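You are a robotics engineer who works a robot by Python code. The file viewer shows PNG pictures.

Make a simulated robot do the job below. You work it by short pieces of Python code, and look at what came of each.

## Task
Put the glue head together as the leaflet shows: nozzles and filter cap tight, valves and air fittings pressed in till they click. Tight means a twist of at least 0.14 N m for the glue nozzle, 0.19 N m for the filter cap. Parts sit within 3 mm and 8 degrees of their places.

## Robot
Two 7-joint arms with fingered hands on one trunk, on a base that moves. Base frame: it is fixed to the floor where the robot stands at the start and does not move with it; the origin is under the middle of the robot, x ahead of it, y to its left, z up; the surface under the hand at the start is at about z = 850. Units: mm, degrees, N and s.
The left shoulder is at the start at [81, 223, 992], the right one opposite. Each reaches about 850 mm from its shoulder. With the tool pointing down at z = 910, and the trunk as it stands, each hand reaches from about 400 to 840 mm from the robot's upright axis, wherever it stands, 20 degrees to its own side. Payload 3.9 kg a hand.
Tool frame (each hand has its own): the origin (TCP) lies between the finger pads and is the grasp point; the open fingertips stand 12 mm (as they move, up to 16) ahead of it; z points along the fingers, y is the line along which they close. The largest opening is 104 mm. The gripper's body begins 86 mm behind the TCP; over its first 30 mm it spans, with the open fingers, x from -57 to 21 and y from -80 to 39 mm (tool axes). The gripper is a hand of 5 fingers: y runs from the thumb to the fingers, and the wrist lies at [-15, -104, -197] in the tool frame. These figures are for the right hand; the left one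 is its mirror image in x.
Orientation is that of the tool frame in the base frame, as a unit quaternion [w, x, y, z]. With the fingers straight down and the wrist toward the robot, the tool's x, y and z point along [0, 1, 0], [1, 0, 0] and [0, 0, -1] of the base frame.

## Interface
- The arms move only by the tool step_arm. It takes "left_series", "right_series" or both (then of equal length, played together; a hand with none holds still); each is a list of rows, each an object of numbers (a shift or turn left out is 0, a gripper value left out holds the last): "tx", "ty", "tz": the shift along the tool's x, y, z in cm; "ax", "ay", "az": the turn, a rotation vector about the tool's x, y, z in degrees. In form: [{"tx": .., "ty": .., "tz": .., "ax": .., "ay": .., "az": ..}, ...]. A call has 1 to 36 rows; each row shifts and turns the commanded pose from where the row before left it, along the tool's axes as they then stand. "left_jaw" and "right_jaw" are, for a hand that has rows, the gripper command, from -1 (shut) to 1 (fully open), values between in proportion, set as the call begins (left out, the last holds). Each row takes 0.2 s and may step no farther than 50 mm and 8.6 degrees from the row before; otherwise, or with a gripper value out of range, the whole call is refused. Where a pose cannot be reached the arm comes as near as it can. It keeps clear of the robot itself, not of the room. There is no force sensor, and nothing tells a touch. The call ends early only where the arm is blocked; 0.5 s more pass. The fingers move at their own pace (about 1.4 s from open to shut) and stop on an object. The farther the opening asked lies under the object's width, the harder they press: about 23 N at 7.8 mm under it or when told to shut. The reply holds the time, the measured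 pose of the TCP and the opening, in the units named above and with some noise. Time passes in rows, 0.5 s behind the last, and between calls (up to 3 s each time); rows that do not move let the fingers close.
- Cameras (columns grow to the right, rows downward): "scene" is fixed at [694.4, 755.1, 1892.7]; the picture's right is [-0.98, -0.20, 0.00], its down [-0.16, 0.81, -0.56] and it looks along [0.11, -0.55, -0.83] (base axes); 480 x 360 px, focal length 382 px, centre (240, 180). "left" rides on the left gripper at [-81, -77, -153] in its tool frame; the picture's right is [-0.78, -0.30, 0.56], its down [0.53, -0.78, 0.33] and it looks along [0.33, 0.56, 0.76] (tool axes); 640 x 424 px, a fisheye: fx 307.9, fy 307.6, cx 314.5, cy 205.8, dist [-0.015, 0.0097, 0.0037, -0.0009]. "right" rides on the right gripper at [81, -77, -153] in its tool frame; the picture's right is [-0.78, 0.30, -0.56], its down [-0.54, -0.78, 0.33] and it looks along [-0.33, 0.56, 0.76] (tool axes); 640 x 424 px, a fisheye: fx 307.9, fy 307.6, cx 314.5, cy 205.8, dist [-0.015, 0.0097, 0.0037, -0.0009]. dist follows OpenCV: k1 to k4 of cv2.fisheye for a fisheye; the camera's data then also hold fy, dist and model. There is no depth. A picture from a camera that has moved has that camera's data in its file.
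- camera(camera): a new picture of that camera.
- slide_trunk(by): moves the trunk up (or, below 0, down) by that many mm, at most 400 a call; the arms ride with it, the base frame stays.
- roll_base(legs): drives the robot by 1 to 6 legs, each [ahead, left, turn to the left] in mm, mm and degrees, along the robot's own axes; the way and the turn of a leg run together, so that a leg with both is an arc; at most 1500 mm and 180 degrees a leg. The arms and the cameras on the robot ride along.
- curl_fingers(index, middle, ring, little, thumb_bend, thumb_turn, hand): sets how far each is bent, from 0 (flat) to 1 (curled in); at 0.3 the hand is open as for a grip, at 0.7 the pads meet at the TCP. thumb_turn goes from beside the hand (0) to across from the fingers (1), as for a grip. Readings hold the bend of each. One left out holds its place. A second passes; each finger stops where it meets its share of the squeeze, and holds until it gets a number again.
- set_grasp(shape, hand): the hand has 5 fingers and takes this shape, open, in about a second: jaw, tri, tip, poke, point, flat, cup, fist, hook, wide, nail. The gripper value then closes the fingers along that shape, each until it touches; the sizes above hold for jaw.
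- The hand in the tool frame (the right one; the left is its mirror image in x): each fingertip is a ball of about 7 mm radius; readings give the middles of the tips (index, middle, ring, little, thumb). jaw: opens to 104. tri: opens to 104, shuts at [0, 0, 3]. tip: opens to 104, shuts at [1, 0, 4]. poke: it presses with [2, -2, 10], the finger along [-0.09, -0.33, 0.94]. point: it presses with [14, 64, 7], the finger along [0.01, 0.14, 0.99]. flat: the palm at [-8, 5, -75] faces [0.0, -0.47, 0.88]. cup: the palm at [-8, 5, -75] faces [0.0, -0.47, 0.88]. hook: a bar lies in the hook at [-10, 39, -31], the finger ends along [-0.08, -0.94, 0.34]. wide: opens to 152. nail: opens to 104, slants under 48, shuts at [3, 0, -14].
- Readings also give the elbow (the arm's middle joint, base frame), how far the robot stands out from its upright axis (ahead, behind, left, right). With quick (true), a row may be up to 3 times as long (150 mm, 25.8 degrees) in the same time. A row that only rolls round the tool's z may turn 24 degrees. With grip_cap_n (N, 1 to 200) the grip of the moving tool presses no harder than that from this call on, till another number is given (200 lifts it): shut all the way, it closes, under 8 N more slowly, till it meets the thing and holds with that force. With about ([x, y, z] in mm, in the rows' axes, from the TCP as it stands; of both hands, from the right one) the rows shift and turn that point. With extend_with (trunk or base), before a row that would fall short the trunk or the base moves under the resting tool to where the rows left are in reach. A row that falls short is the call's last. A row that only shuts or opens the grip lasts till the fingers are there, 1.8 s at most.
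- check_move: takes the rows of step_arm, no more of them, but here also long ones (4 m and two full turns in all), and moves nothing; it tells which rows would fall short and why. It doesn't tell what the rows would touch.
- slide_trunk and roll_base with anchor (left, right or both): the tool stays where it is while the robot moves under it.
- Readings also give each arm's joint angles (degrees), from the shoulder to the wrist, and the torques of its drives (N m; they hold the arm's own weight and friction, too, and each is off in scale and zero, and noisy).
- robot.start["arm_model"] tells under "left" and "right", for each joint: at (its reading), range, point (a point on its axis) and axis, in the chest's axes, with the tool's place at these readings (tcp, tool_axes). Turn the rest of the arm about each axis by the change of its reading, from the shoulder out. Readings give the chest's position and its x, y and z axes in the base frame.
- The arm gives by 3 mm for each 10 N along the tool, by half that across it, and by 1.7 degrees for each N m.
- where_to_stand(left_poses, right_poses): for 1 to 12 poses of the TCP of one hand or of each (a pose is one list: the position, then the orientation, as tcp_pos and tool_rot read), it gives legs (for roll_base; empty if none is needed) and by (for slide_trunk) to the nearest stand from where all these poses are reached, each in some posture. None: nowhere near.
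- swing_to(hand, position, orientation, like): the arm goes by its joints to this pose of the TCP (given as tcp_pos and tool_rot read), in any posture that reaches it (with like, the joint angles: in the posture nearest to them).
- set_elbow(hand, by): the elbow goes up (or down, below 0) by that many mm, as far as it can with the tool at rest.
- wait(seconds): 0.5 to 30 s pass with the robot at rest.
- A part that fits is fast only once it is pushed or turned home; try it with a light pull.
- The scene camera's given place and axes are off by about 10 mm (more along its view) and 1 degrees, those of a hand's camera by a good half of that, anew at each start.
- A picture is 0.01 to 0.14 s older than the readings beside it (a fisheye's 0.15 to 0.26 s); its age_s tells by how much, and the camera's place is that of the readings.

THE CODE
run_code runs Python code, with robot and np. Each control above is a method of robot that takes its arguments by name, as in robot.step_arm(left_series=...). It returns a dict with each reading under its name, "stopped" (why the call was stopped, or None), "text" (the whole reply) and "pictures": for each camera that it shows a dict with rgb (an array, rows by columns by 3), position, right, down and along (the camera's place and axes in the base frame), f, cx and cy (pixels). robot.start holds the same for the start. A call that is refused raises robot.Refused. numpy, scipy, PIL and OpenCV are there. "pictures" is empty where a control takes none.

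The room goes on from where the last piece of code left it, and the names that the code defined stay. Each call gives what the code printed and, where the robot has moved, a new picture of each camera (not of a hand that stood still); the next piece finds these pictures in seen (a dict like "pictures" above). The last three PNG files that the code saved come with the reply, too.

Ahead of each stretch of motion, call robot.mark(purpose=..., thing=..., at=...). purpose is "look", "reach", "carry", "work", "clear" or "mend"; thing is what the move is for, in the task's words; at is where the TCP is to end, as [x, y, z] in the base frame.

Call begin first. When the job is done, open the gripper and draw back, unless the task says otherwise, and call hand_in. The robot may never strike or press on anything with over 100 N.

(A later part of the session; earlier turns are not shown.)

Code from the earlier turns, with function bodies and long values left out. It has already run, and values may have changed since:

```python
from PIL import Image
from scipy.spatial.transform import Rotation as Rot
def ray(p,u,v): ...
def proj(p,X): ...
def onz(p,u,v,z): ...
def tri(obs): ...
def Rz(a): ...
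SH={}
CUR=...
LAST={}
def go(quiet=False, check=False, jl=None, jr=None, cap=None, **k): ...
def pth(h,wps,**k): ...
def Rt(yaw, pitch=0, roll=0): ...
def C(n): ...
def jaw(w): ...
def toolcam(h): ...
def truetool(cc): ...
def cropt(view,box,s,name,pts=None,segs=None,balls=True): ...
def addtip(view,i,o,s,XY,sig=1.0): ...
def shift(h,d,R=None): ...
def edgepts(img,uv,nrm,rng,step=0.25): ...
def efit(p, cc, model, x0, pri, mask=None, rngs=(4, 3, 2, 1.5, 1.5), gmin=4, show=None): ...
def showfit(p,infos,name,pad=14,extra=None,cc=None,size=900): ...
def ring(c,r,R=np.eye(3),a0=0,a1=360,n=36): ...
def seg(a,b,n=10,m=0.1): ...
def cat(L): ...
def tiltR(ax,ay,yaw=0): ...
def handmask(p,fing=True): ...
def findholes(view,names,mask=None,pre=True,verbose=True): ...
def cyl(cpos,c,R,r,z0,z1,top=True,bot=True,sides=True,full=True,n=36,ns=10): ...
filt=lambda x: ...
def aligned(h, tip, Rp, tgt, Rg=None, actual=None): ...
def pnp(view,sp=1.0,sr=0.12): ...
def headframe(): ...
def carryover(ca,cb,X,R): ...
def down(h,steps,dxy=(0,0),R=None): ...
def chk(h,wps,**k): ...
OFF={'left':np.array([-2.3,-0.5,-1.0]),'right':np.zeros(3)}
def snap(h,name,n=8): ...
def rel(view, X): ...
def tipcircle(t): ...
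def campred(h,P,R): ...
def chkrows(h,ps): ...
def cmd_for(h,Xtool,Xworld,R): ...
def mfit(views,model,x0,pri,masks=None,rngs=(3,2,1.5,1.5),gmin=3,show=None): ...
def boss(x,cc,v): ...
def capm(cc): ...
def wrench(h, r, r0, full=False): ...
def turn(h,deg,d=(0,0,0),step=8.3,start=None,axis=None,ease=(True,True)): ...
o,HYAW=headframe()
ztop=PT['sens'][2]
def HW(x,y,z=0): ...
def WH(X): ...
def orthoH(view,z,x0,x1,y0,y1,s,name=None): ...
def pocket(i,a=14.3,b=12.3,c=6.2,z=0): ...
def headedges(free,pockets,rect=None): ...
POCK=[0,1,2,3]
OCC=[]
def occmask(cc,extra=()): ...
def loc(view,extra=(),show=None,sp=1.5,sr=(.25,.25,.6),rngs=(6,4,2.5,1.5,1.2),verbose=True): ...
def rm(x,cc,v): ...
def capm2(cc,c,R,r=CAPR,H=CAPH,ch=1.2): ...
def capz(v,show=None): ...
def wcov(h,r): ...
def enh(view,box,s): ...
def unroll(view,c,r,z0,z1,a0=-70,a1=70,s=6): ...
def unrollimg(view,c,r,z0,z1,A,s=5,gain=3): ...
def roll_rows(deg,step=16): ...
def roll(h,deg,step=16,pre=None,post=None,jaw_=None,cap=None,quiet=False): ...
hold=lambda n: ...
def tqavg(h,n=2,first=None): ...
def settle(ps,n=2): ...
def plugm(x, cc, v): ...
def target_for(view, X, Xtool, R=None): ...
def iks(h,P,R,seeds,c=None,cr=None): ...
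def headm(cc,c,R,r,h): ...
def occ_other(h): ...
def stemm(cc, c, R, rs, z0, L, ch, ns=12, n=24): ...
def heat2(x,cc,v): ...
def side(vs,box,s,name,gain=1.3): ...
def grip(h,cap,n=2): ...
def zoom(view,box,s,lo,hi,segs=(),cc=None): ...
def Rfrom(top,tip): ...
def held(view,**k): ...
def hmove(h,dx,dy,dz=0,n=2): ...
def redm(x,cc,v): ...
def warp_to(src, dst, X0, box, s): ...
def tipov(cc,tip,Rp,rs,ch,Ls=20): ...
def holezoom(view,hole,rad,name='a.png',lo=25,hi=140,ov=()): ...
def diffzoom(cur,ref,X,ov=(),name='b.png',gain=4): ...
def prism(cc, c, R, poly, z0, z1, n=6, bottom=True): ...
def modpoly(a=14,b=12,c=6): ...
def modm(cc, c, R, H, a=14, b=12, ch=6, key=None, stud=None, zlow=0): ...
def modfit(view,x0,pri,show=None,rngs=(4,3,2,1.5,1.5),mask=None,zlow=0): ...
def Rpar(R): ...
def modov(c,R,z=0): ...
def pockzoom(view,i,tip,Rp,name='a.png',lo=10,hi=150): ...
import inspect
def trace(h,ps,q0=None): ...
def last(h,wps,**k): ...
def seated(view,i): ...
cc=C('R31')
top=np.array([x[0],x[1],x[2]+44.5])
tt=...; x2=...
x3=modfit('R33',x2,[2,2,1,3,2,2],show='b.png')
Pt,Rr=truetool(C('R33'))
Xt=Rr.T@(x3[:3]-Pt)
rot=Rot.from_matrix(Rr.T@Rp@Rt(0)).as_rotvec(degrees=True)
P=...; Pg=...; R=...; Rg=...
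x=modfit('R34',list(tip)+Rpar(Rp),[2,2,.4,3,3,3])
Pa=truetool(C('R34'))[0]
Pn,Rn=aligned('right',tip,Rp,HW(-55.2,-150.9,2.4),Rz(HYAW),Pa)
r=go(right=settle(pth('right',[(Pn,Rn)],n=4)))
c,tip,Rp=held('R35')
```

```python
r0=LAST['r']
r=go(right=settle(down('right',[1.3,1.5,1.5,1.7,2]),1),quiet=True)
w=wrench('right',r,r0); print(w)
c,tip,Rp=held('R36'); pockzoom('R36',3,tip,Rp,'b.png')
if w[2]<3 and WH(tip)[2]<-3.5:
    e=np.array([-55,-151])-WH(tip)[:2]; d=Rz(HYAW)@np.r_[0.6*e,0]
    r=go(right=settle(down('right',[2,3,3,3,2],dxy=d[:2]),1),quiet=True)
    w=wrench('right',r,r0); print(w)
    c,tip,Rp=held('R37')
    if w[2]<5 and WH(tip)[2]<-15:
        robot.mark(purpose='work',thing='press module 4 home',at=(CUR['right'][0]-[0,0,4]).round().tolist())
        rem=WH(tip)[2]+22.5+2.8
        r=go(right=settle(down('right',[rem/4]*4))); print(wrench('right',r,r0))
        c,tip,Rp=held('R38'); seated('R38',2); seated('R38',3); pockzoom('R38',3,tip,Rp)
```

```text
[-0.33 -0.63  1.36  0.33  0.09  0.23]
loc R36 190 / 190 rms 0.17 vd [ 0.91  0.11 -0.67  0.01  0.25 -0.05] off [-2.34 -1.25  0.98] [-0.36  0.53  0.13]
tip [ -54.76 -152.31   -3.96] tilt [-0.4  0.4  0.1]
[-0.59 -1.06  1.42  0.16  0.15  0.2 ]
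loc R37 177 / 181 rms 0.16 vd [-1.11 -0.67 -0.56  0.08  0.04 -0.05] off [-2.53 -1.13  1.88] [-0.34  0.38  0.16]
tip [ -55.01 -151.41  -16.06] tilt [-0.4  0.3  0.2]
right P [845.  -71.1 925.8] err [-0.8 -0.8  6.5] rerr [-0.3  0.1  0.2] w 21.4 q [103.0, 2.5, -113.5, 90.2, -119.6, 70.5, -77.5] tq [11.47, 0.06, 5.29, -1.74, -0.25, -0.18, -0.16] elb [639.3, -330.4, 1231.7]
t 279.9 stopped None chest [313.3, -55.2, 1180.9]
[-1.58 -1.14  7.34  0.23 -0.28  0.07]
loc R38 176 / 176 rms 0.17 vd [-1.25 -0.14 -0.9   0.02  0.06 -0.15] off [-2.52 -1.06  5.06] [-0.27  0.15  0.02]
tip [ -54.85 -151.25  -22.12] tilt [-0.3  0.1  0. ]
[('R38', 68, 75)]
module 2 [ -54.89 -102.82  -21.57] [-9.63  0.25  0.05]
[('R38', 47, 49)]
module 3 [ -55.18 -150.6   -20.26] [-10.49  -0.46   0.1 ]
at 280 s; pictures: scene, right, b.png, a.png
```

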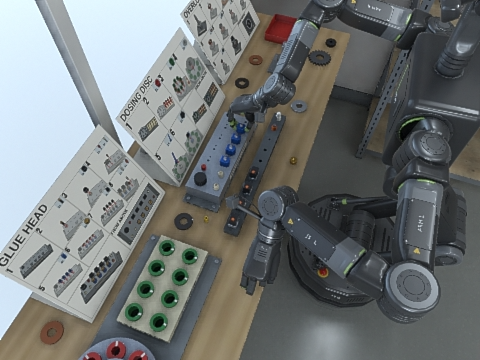

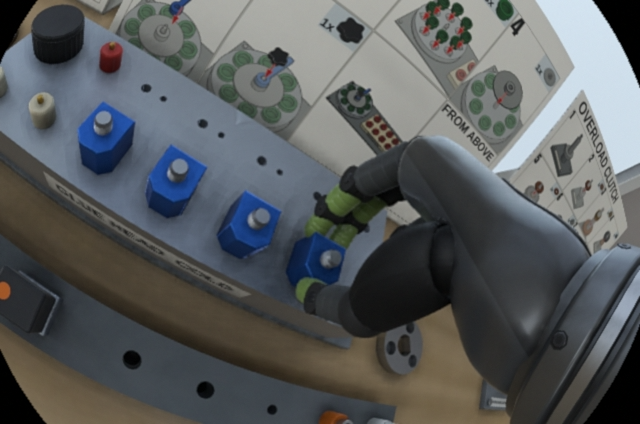

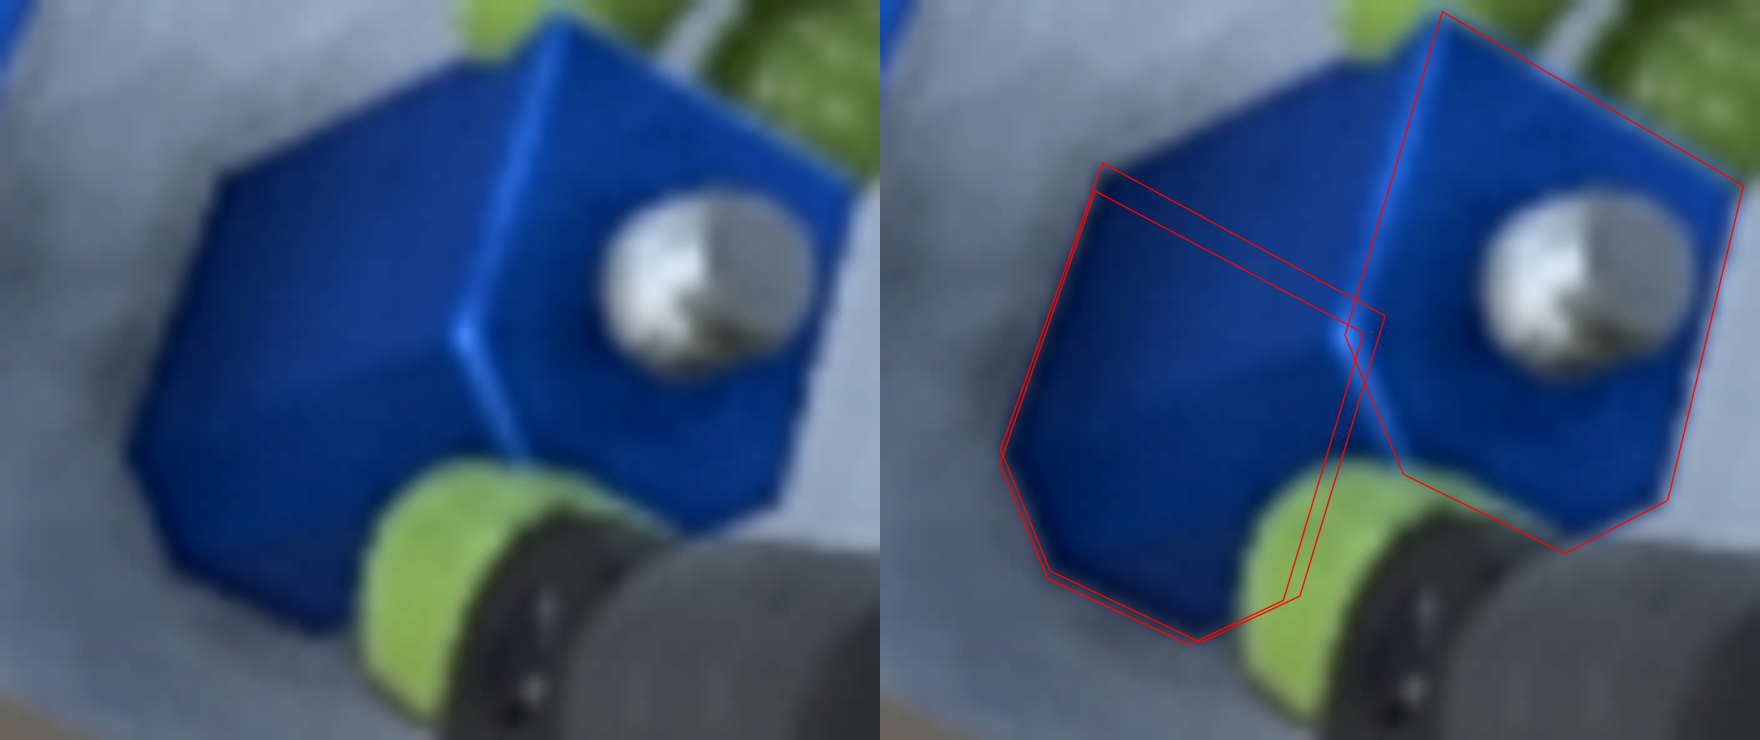

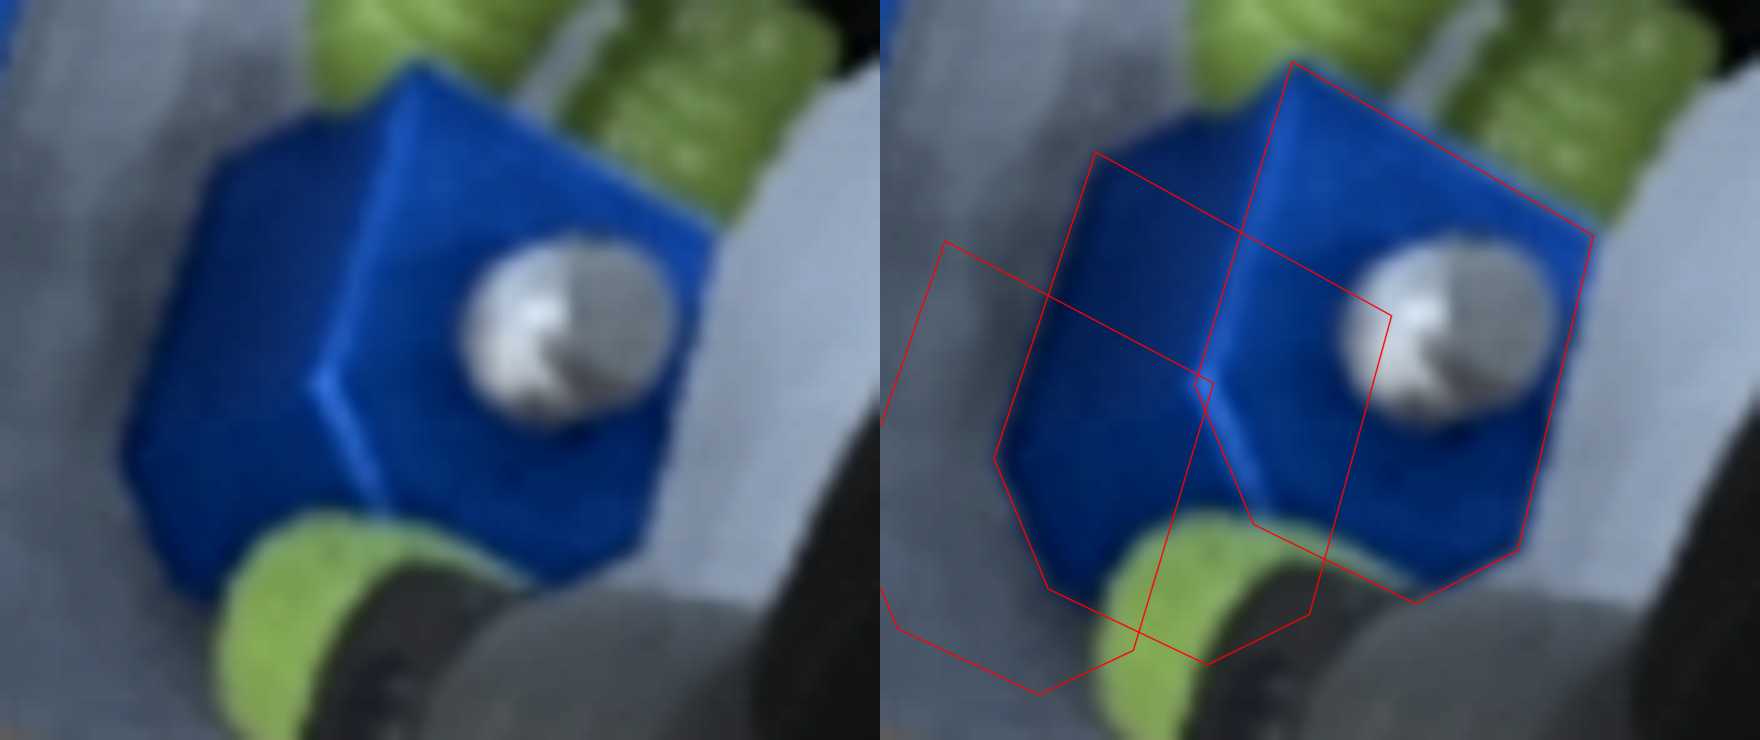

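```python
NZ=[np.array([657.8,-16.1,851.]),np.array([684.9,130.4,851.]),np.array([705.7,258.0,851.]),np.array([728.7,426.5,851.])]
cand=[]
for v in SH:
    if v[0] in 'LR' and 'r' in SH[v]:
        cc=C(v)
        for i,n in enumerate(NZ):
            uv=proj(cc,n+[0,0,8]); d=n+[0,0,8]-cc['position']; dist=np.linalg.norm(d)
            if 15<uv[0]<625 and 15<uv[1]<409 and d@cc['along']>0:
                px=SH[v]['rgb'][int(uv[1])-3:int(uv[1])+4,int(uv[0])-3:int(uv[0])+4].reshape(-1,3).mean(0)
                if px[0]>1.8*px[2] and px[0]>50: cand.append((round(dist),round(np.degrees(np.arcsin(-d[2]/dist))),v,i,uv.round().astype(int)))
cand.sort(key=lambda t:t[0]); print([(a,b,c,d) for a,b,c,d,e in cand])
sel=cand[:8]+sorted(cand,key=lambda t:t[1]+t[0]/15)[:4]
ims=[zoom(v,(uv[0]-22,uv[1]-22,uv[0]+22,uv[1]+22),8,0,220) for a,b,v,i,uv in sel]
Image.fromarray(np.vstack([np.hstack(ims[k:k+4]) for k in (0,4,8)])).save('a.png'); print([(a,b,v,i) for a,b,v,i,uv in sel])
```

```text
[(198, 76, 'L4', 3), (199, 76, 'L5', 3), (244, 58, 'L40', 0), (251, 52, 'L48', 0), (256, 61, 'L59', 1), (256, 61, 'L60', 1), (260, 61, 'L58', 1), (261, 69, 'L33', 0), (266, 60, 'L39', 0), (266, 55, 'L47', 0), (269, 81, 'L3', 3), (272, 62, 'L57', 1), (277, 63, 'L56', 1), (281, 66, 'L61', 3), (288, 50, 'L28', 2), (289, 50, 'L19', 2), (289, 50, 'L22', 2), (289, 65, 'L55', 1), (292, 49, 'L26', 2), (292, 49, 'L29', 2), (293, 49, 'L24', 2), (294, 50, 'L16', 2), (299, 48, 'L20', 2), (302, 44, 'L34', 1), (322, 44, 'L59', 0), (322, 44, 'L60', 0), (325, 44, 'L58', 0), (327, 43, 'L22', 1), (328, 43, 'L19', 1), (328, 42, 'L28', 1), (328, 48, 'L33', 1), (331, 42, 'L26', 1), (331, 42, 'L29', 1), (332, 43, 'L16', 1), (332, 42, 'L24', 1), (335, 46, 'L57', 0), (337, 38, 'L40', 1), (339, 41, 'L20', 1), (339, 47, 'L56',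 0), (348, 49, 'L55', 0), (355, 40, 'L39', 1), (359, 34, 'L48', 1), (369, 36, 'L47', 1), (413, 26, 'R15', 0), (413, 26, 'R16', 0), (422, 31, 'L28', 0), (424, 32, 'L16', 0), (424, 31, 'L29', 0), (425, 31, 'L24', 0), (425, 31, 'L26', 0), (432, 31, 'L20', 0), (435, 32, 'R14', 0), (447, 28, 'L38', 3), (462, 31, 'L37', 3), (466, 36, 'R3', 0), (466, 36, 'R4', 0), (466, 36, 'R9', 0), (466, 36, 'R11', 0), (466, 36, 'R12', 0), (467, 36, 'R2', 0), (467, 36, 'R5', 0), (467, 36, 'R6', 0), (467, 36, 'R7', 0), (467, 36, 'R8', 0), (467, 36, 'R10', 0), (470, 36, 'R13', 0), (472, 36, 'L35', 3), (472, 33, 'L36', 3), (499, 29, 'L43', 3), (499, 29, 'L44', 3), (499, 28, 'L46', 3), (501, 29, 'L45', 3), (503, 30, 'L42', 3), (505, 32, 'L41', 3), (578, 28, 'R3', 1), (578, 28, 'R4', 1), (578, 28, 'R11', 1), (578, 28, 'R12', 1), (579, 28, 'R2', 1), (579, 28, 'R6', 1), (579, 28, 'R7', 1), (579, 28, 'R8', 1), (579, 28, 'R9', 1), (579, 28, 'R10', 1), (582, 28, 'R13', 1), (688, 23, 'R3', 2), (688, 24, 'R4', 2), (688, 23, 'R6', 2), (688, 24, 'R9', 2), (688, 24, 'R10', 2), (688, 24, 'R11', 2), (688, 23, 'R12', 2), (689, 23, 'R7', 2), (692, 24, 'R13', 2)]
[(198, 76, 'L4', 3), (199, 76, 'L5', 3), (244, 58, 'L40', 0), (251, 52, 'L48', 0), (256, 61, 'L59', 1), (256, 61, 'L60', 1), (260, 61, 'L58', 1), (261, 69, 'L33', 0), (413, 26, 'R15', 0), (413, 26, 'R16', 0), (447, 28, 'L38', 3), (359, 34, 'L48', 1)]
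at 280 s; pictures: a.png
```

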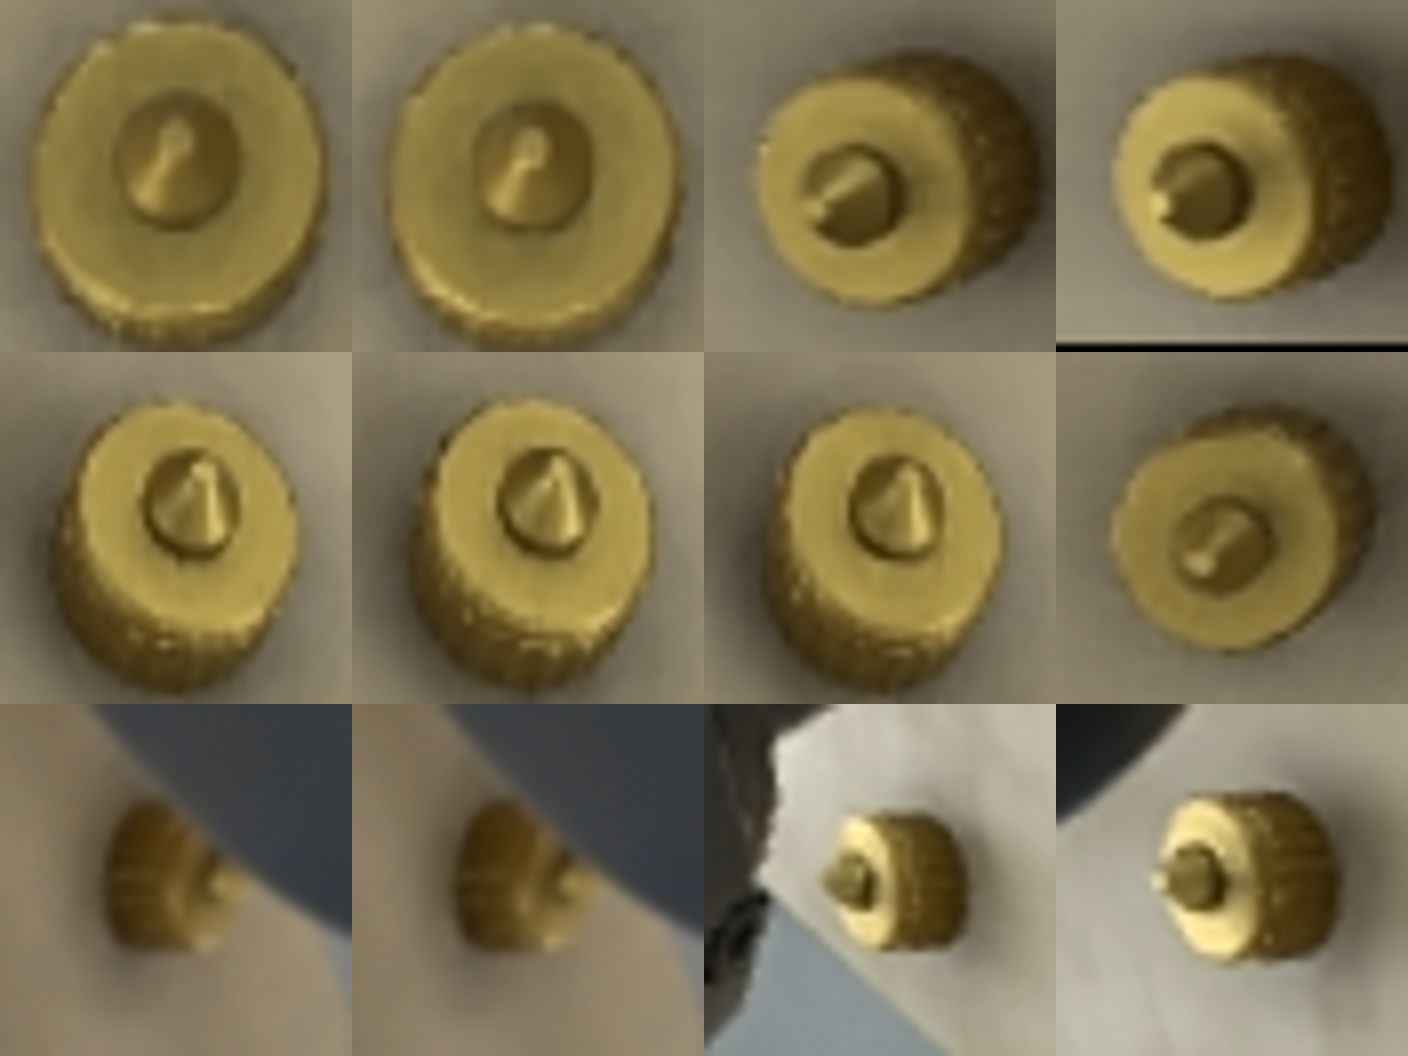

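```python
def nozm(cc,c,R,r,H,r2=None,h2=2):
    L=cyl(cc['position'],c,R,r,0,H,n=32,ns=3)
    if r2: 
        v=R.T@(cc['position']-c); az=np.degrees(np.arctan2(v[1],v[0])); L.append(ring(c+R[:,2]*H,r2,R,az-90,az+90,9))
    return cat(L)
res=[]
for i,vs in [(0,['L40','L48','L33','L39','L47','L59']),(1,['L59','L58','L34','L48','L22','L33']),(2,['L28','L19','L22','L26','L29','L16']),(3,['L61','L38','L37','L35'])]:
    x=mfit(vs,lambda x,cc,v: nozm(cc,x[:3],np.eye(3),x[3],x[4],x[5]),list(NZ[i])+[11.5,14,4.8],[4,4,1.5,1.5,2,1],rngs=(5,3,2,1.5,1.2),show='a.png' if i==0 else ('b.png' if i==1 else None)); print(i,x.round(2)); res.append(x)
```

```text
[('L40', 63, 63), ('L48', 63, 63), ('L33', 60, 63), ('L39', 61, 62), ('L47', 62, 63), ('L59', 57, 63)]
0 [657.76 -16.64 848.87  11.28  14.83   4.89]
[('L59', 62, 63), ('L58', 63, 63), ('L34', 63, 63), ('L48', 63, 63), ('L22', 59, 62), ('L33', 63, 63)]
1 [685.34 130.87 848.85  11.28  14.42   4.62]
[('L28', 61, 62), ('L19', 61, 63), ('L22', 58, 62), ('L26', 61, 63), ('L29', 60, 62), ('L16', 60, 63)]
2 [706.95 257.15 850.84  11.85  12.95   2.35]
[('L61', 63, 63), ('L38', 63, 63), ('L37', 63, 63), ('L35', 62, 63)]
3 [729.08 425.18 849.87  11.23  14.13   4.69]
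at 280 s; pictures: a.png, b.png
```

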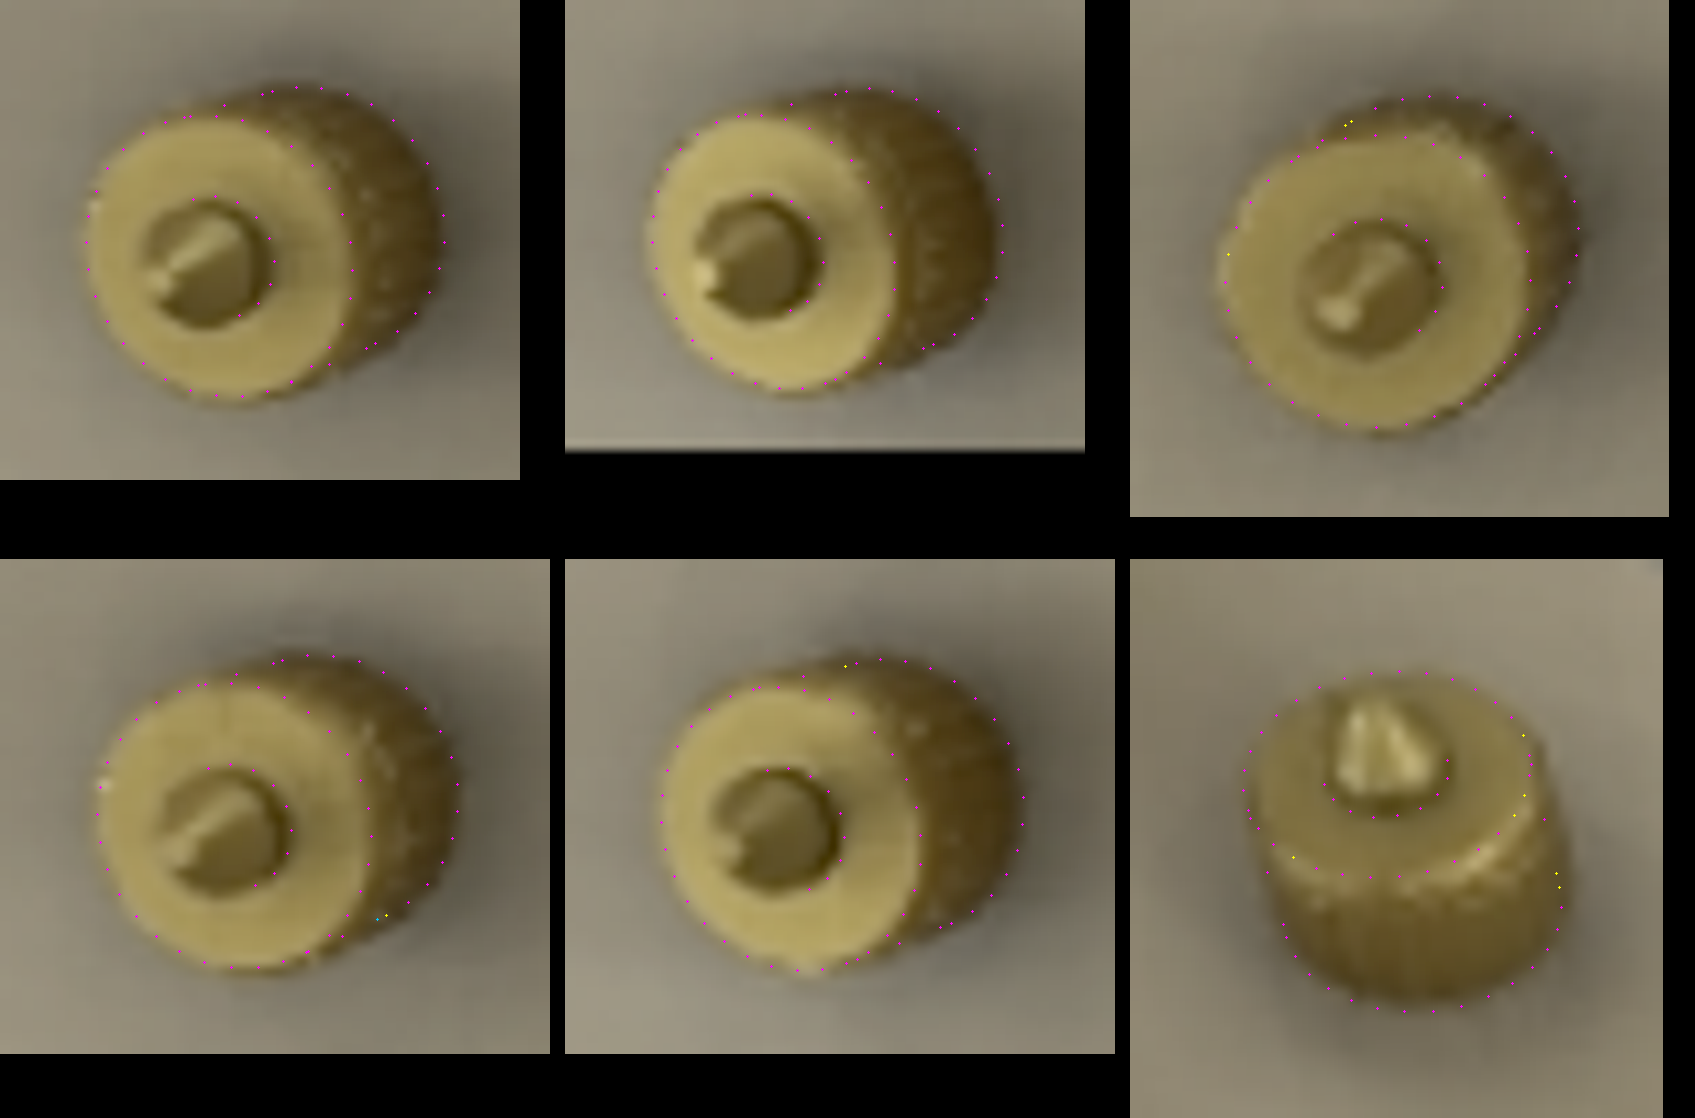

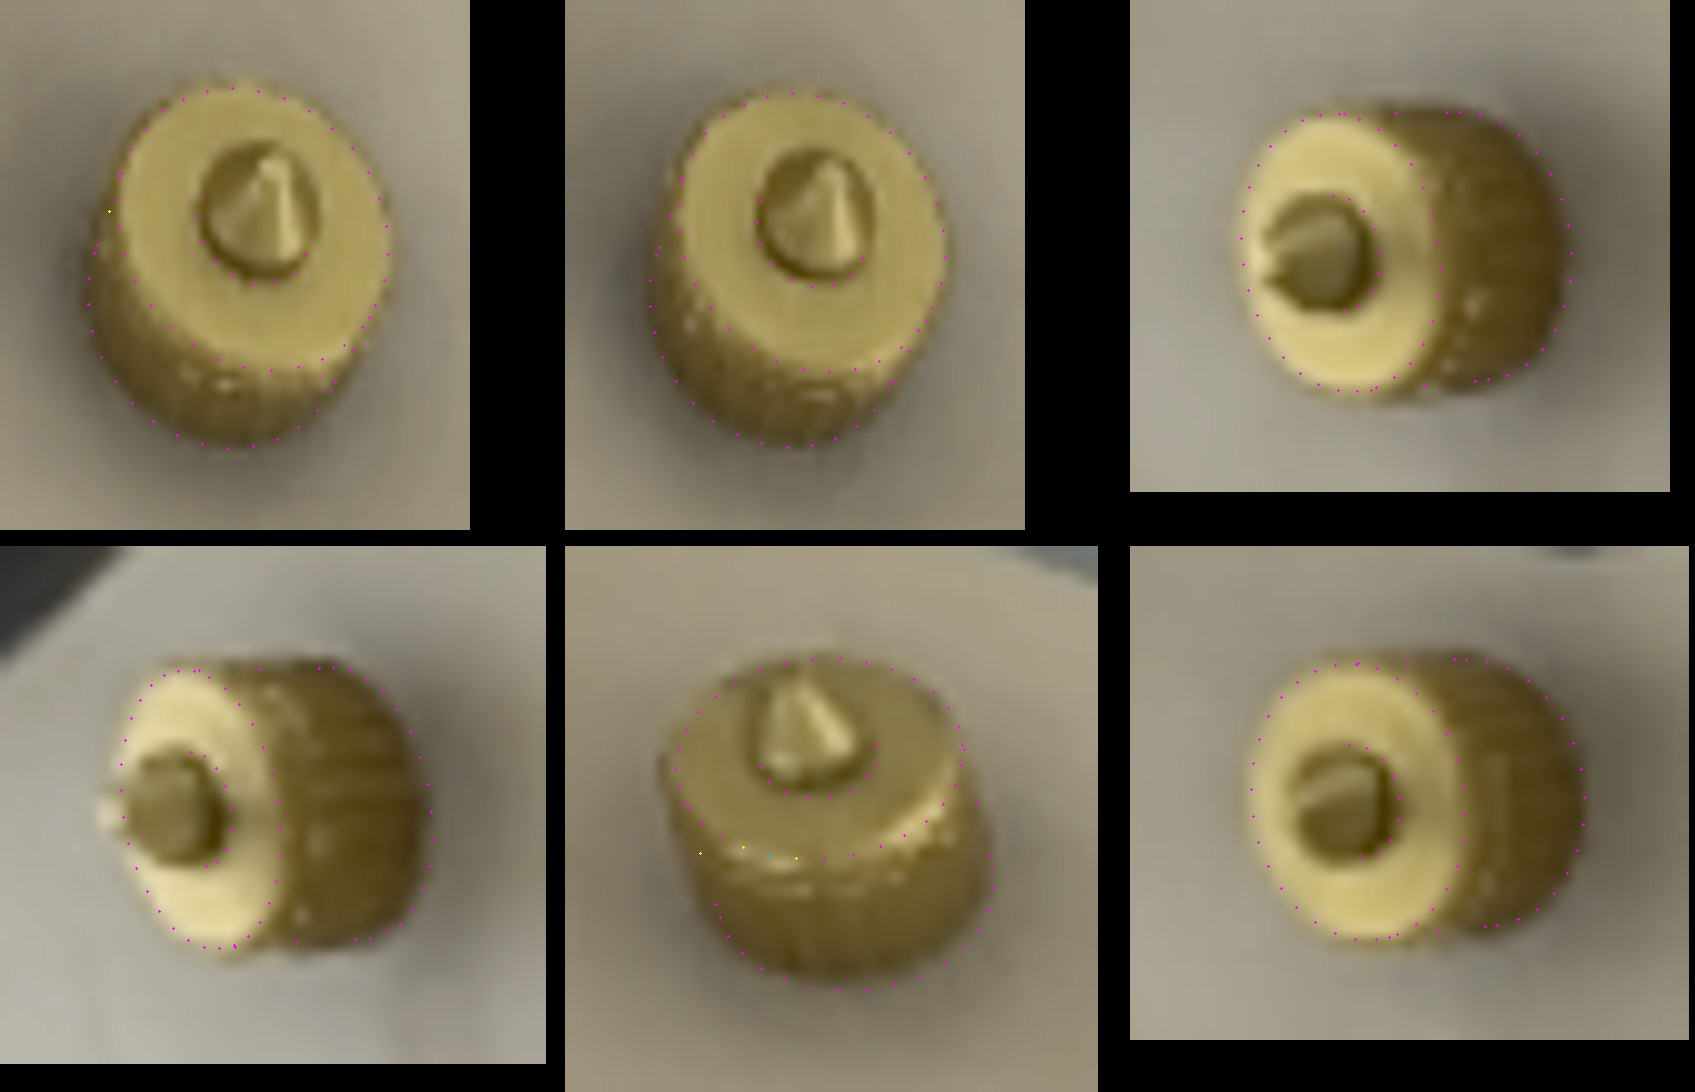

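```python
ims=[]
for v in ['R2','R3','R4','R6','R7','R8','R9','R10','R11','R12']:
    rr=SH[v]['r']; Rm=Rot.from_quat(np.roll(rr['left_tool_rot'],-1)).as_matrix(); P=np.array(rr['left_tcp_pos'])
    print(v,P,np.degrees(np.arctan2(Rm[1,1],Rm[0,1])).round(),rr['left_width'],rr['left_shape'])
    u,w=proj(C(v),P+[0,0,20]).round().astype(int); ims.append(zoom(v,(u-40,w-40,u+40,w+40),4,0,170))
Image.fromarray(np.vstack([np.hstack(ims[:5]),np.hstack(ims[5:])])).save('a.png')
cropt('R33',(280,130,480,350),5,'b.png')
```

```text
R2 [763.4  17.7 910.2] 20.0 8.1 tri
R3 [877.5 160.  974.5] 20.0 6.6 tri
R4 [879.5 156.4 963.8] 20.0 6.6 tri
R6 [875.7 112.3 967.3] 20.0 8.3 tri
R7 [875.8 112.4 947.8] 20.0 8.7 tri
R8 [746.7 -77.7 919.2] 5.0 36.4 tri
R9 [928.8  96.2 960.8] -11.0 6.7 tri
R10 [929.5  95.9 950.3] -10.0 8.1 tri
R11 [883.2 301.  922.6] 69.0 46.4 tri
R12 [870.   68.6 960.6] -100.0 18.8 tri
at 280 s; pictures: a.png, b.png
```

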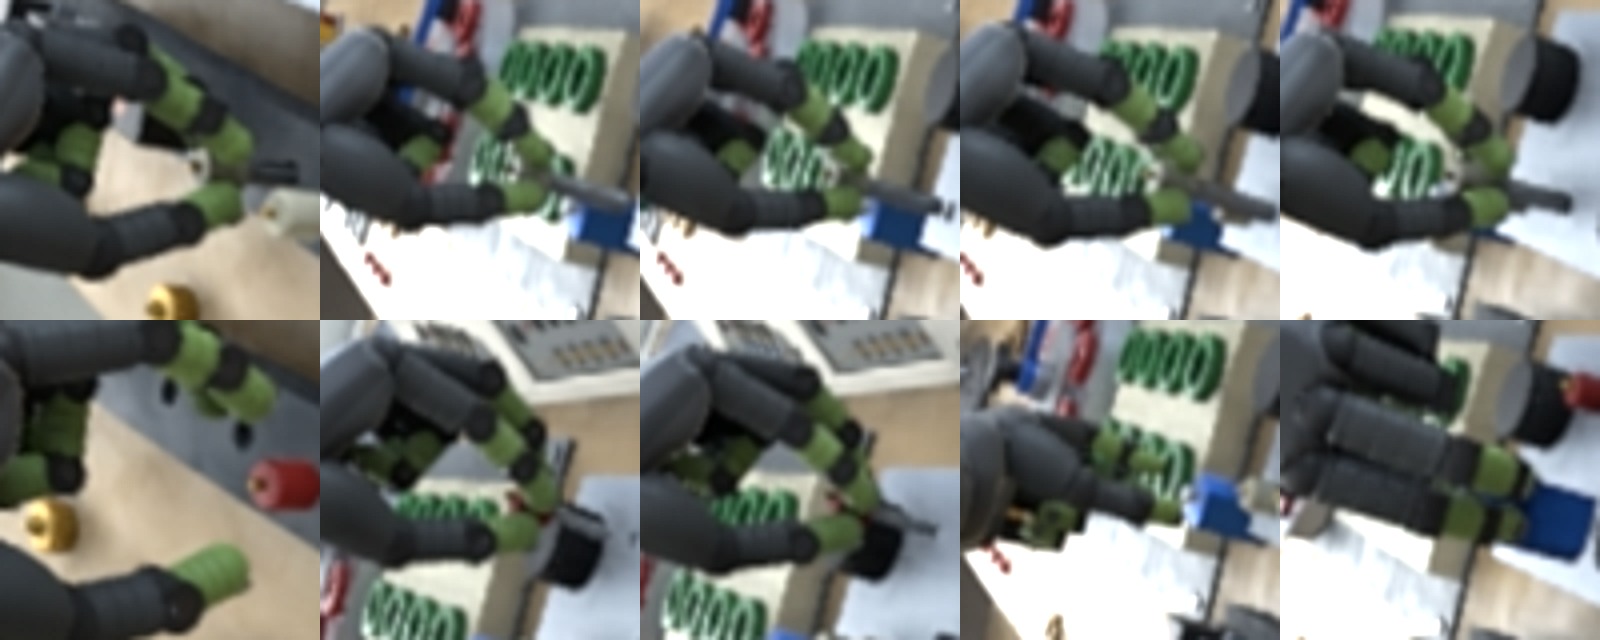

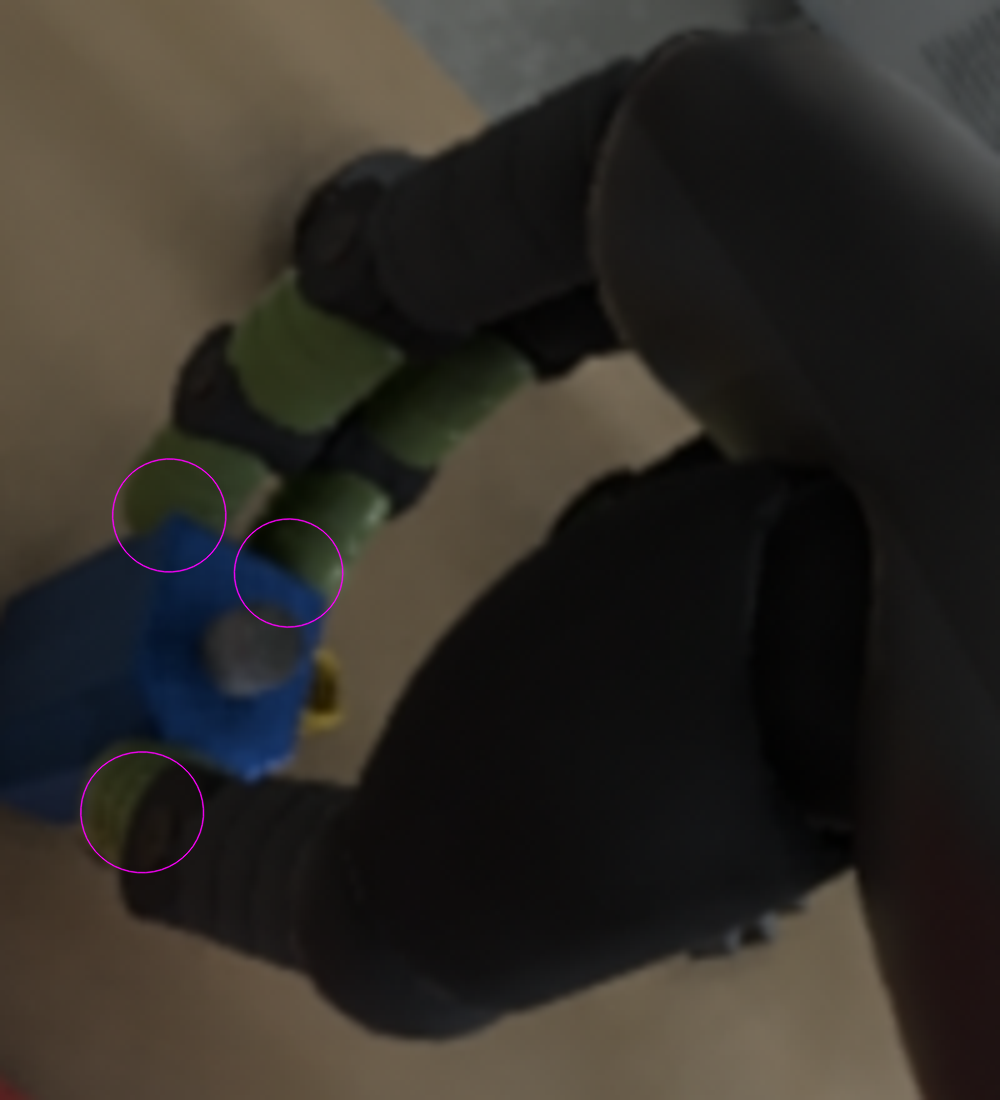

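```python
tc=toolcam('right')
def onx(tc,u,v,x):
    d=ray(tc,u,v); return tc['position']+d*(x-tc['position'][0])/d[0]
for nm,(a,b),xs in [('idx dip',(255,400),(9,10,12)),('idx pip',(370,255),(9,10,12)),('mid dip',(365,465),(-9,-10)),('thumb ip',(200,825),(0,2,4))]:
    print(nm,[onx(tc,280+a/5,130+b/5,x).round(1) for x in xs])
print(SH['R33']['r']['right_fingertips'])
```

```text
idx dip [array([ 9. , 29.4, -7.1]), array([10. , 28. , -9.1]), array([ 12. ,  25.1, -13. ])]
idx pip [array([  9. ,  44.9, -23.6]), array([ 10. ,  43.2, -25.3]), array([ 12. ,  39.9, -28.8])]
mid dip [array([-9. , 30.9, -7. ]), array([-10. ,  32.1,  -5.4])]
thumb ip [array([  0. , -23.5, -10.1]), array([  2. , -24.8, -13.5]), array([  4. , -26. , -16.9])]
[[9.5, 16.1, 4.6], [-9.3, 18.4, 4.6], [-25.0, -6.2, -63.9], [-36.2, -6.4, -69.0], [0.9, -20.7, 2.3]]
at 280 s; pictures: none, as the robot has not moved
```

```python
def nozm(cc,c,R,rb,rt,H,r2,cone=True):
    v=R.T@(cc['position']-c); az=np.degrees(np.arctan2(v[1],v[0]))
    L=[ring(c+R[:,2]*H,rt,R,n=32),ring(c,rb,R,az-75,az+75,16)]
    L+=cyl(cc['position'],c,R,rb,1.5,H-1.5,top=False,bot=False,ns=3)
    if cone: L.append(ring(c+R[:,2]*H,r2,R,az-90,az+90,9))
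    return cat(L)
for i,vs in [(0,['L40','L48','L33','L39','L47','L59']),(1,['L59','L58','L34','L48','L22','L33']),(3,['L61','L38','L37','L35'])]:
    x=mfit(vs,lambda x,cc,v: nozm(cc,x[:3],np.eye(3),*x[3:]),list(res[i][:3])+[11.8,11,14,4.7],[4,4,1.5,1.5,1.5,2,1],rngs=(3,2,1.5,1.2)); print(i,x.round(2))
for i in (0,3):
    Pq=HW(-55,-7-48*i,38)
    ps=pth('left',[(Pq+[0,0,40],Rt(80)),(Pq,Rt(80)),(Pq,Rt(0)),(Pq,Rt(-100)),(Pq,Rt(-140)),(Pq,Rt(-180))])
    print(i,chkrows('left',ps).split('left fingertips')[0])
    for t in last('left',[(Pq+[0,0,40],Rt(80)),(Pq,Rt(80)),(Pq,Rt(35)),(Pq,Rt(-20)),(Pq,Rt(-100)),(Pq,Rt(-140)),(Pq,Rt(-175))]): print(t)
```

```text
[('L40', 63, 63), ('L48', 63, 63), ('L33', 63, 63), ('L39', 62, 63), ('L47', 63, 63), ('L59', 58, 62)]
0 [657.63 -16.45 850.46  12.2   11.25  12.99   4.93]
[('L59', 61, 63), ('L58', 61, 62), ('L34', 61, 62), ('L48', 62, 63), ('L22', 62, 62), ('L33', 62, 63)]
1 [685.27 130.77 850.16  12.11  11.19  13.19   4.68]
[('L61', 62, 63), ('L38', 63, 63), ('L37', 63, 63), ('L35', 61, 63)]
3 [729.03 425.32 850.26  11.74  11.15  13.62   4.71]
0 every row is in reach

([100, 28, -102, 88, 77, -113, 145], np.float64(0.0), [697, 252, 1217])
([97, 27, -104, 88, 73, -108, 142], np.float64(0.0), [701, 242, 1200])
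([100, 36, -108, 104, 60, -92, 117], np.float64(0.0), [681, 295, 1213])
([103, 53, -112, 110, 60, -52, 58], np.float64(0.0), [629, 375, 1214])
([92, 46, -98, 76, 127, -68, -72], np.float64(0.0), [657, 342, 1178])
([91, 33, -97, 57, 129, -94, -106], np.float64(0.0), [692, 274, 1172])
([92, 21, -100, 44, 120, -112, -140], np.float64(0.1), [709, 207, 1175])
3 left hand would fall short: row 8, 9, 10, 11, 12, 13, 14, 15, 16, 17, 18, 19, 20, 21, 22, 23, 24, 25, 26, 27, 28, 29, 30, 31, 32, 33, 34, 35, 36 (row 8: the arm would meet the other arm; short by 65.0 mm and 0.0 degrees; another posture of the arm reaches the last pose; with extend_with the robot looks for a place from which the rows are in reach)

([99, 3, -106, 70, 85, -112, 152], np.float64(0.0), [706, 108, 1216])
([98, 3, -107, 72, 83, -109, 150], np.float64(0.0), [708, 110, 1208])
([103, 14, -111, 95, 68, -91, 124], np.float64(0.0), [708, 171, 1234])
([105, 29, -114, 107, 58, -58, 81], np.float64(0.0), [692, 258, 1240])
([93, 31, -99, 79, 122, -57, -55], np.float64(0.0), [694, 267, 1181])
([90, 19, -94, 57, 128, -86, -93], np.float64(0.0), [710, 196, 1167])
([90, 3, -97, 35, 123, -110, -130], np.float64(0.2), [708, 106, 1168])
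at 280 s; pictures: scene
```

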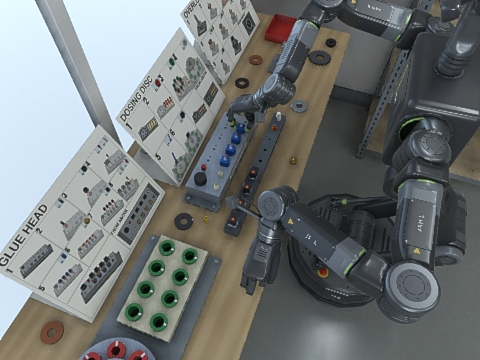

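```python
NOZ=dict(rb=12.05,rt=11.2,H=13.1,r2=4.75)
def nozfit(view,x0,pri,show=None,rngs=(4,3,2,1.5,1.2),mask=True):
    vs=[view] if isinstance(view,str) else view
    return mfit(vs,lambda x,cc,v: nozm(cc,x[:3],tiltR(x[3],x[4]),NOZ['rb'],NOZ['rt'],NOZ['H'],NOZ['r2']),x0,pri,masks={v:handmask(SH[v]) for v in vs} if mask else None,rngs=rngs,show=show)
POCK.remove(3); OCC.append((HW(-55,-151),18,ztop,ztop+33))
x=nozfit('L61',[729,425.3,850.3,0,0],[3,3,.5,.1,.1]); print(x.round(2))
Rg=Rt(80); Pg=target_for('L61',x[:3],[0,-0.5,13.2],Rg); print(Pg)
robot.mark(purpose='clear',thing='module 4',at=[845,-71,975])
P,R=CUR['right']
go(right=[(P+[0,0,3],R),(P+[0,0,5.5],R),(P+[0,0,6.5],R)],jr=jaw(46),quiet=True)
robot.mark(purpose='reach',thing='first nozzle (left hand); right hand draws back',at=Pg.round().tolist())
P,R=CUR['right']
pr=pth('right',[(P+[0,0,32],R),(P+[-15,-40,60],R),(np.array([725,-390,1000.]),Rt(0))],v=40,blend=20)
pl=pth('left',[(Pg+[0,0,30],Rg),(Pg,Rg)],n=len(pr),blend=10,v=12)
r=go(left=settle(pl),right=settle(pr),jl=jaw(38))
snap('left','L62'); snap('right','R39')
x2=nozfit('L62',x,[3,3,1,.1,.1],show='a.png'); print(x2.round(2))
Pt,Rr=truetool(C('L62')); tt=Rr.T@(x2[:3]-Pt); print('bottom in tool',tt.round(2),r['left_fingertips'])
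```

```text
[('L61', 63, 63)]
[728.61 425.5  850.22   0.     0.02]
[732.21908393 427.53967909 865.6854091 ]
left P [731.4 426.6 863.8] err [-0.8 -0.9 -1.9] rerr [ 0.2  0.1 -0.1] w 37.4 q [89.1, 89.3, -109.1, 115.2, 47.4, -89.0, 122.5] tq [5.16, 0.66, 6.23, 0.24, -0.78, -0.31, 0.07] elb [457.9, 477.0, 1169.9]
right P [ 724.1 -389.5 1002.9] err [-0.9  0.5  2.9] rerr [0.  0.2 0.3] w 45.7 q [124.5, 69.2, -122.2, 125.2, -111.2, 57.5, -126.2] tq [8.53, -7.06, 7.17, -1.44, -0.7, -0.54, 0.04] elb [387.9, -598.9, 1238.3]
t 284.6 stopped None chest [313.3, -56.8, 1177.6]
[('L62', 60, 62)]
[729.82 425.24 849.73   0.01   0.03]
bottom in tool [ 0.62 -1.45 14.34] [[-7.8, 25.8, 4.1], [9.2, 26.9, 4.6], [24.7, -7.2, -54.9], [36.2, -7.6, -61.9], [-0.9, -27.3, 2.7]]
at 285 s; pictures: scene, right, left, a.png
```

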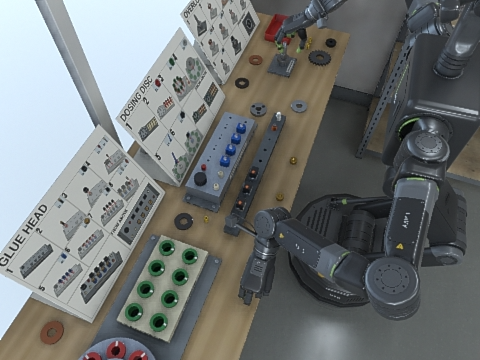

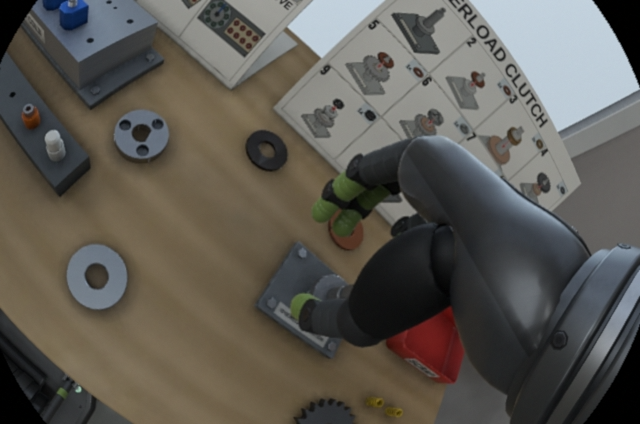

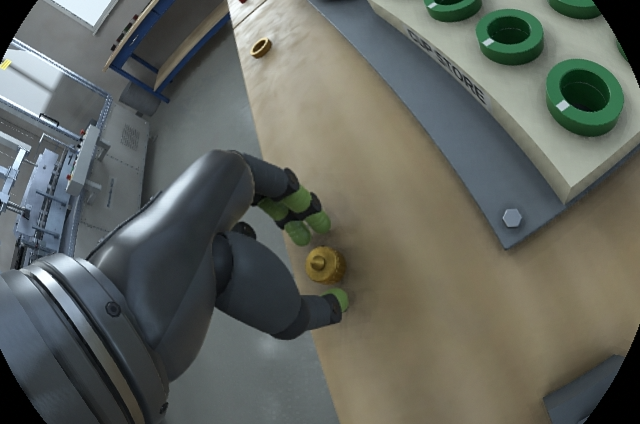

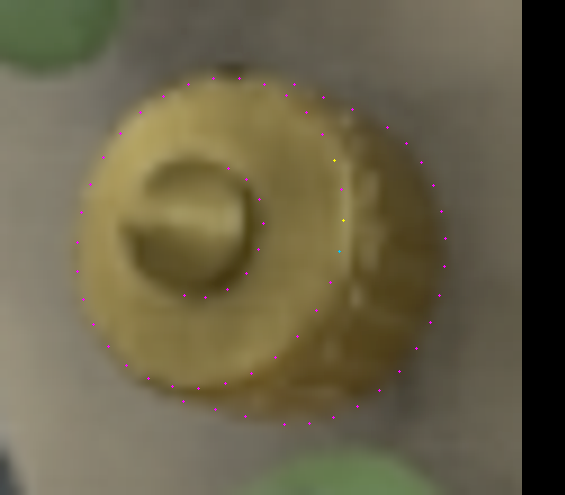

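```python
P,R=CUR['left']; Pn=P+R@np.array([0,-0.8,1.4])
r=go(left=settle([(Pn,R)],1),quiet=True)
r=grip('left',14); snap('left','L63')
x3=nozfit('L63',x2,[2,2,1,3,3],show='a.png'); print(x3.round(2))
Pt,Rr=truetool(C('L63')); Rp=tiltR(x3[3],x3[4]); Xt=Rr.T@(x3[:3]-Pt); print('bottom in tool',Xt.round(2),'axis',(Rr.T@Rp[:,2]).round(3))
HOLD=(C('L63'),x3[:3].copy(),Rp)
```

```text
tips [-8.8, 13.4, 4.6] [9.7, 15.0, 4.2] [-1.1, -15.4, 3.5] w 14.9 (array([1.61, 0.75]), 16.38, 4.1)
[('L63', 39, 40)]
[726.96 426.11 850.33  -0.51   3.19]
bottom in tool [ 3.17 -0.17 12.2 ] axis [-0.05   0.02  -0.999]
at 288 s; pictures: scene, left, a.png
```

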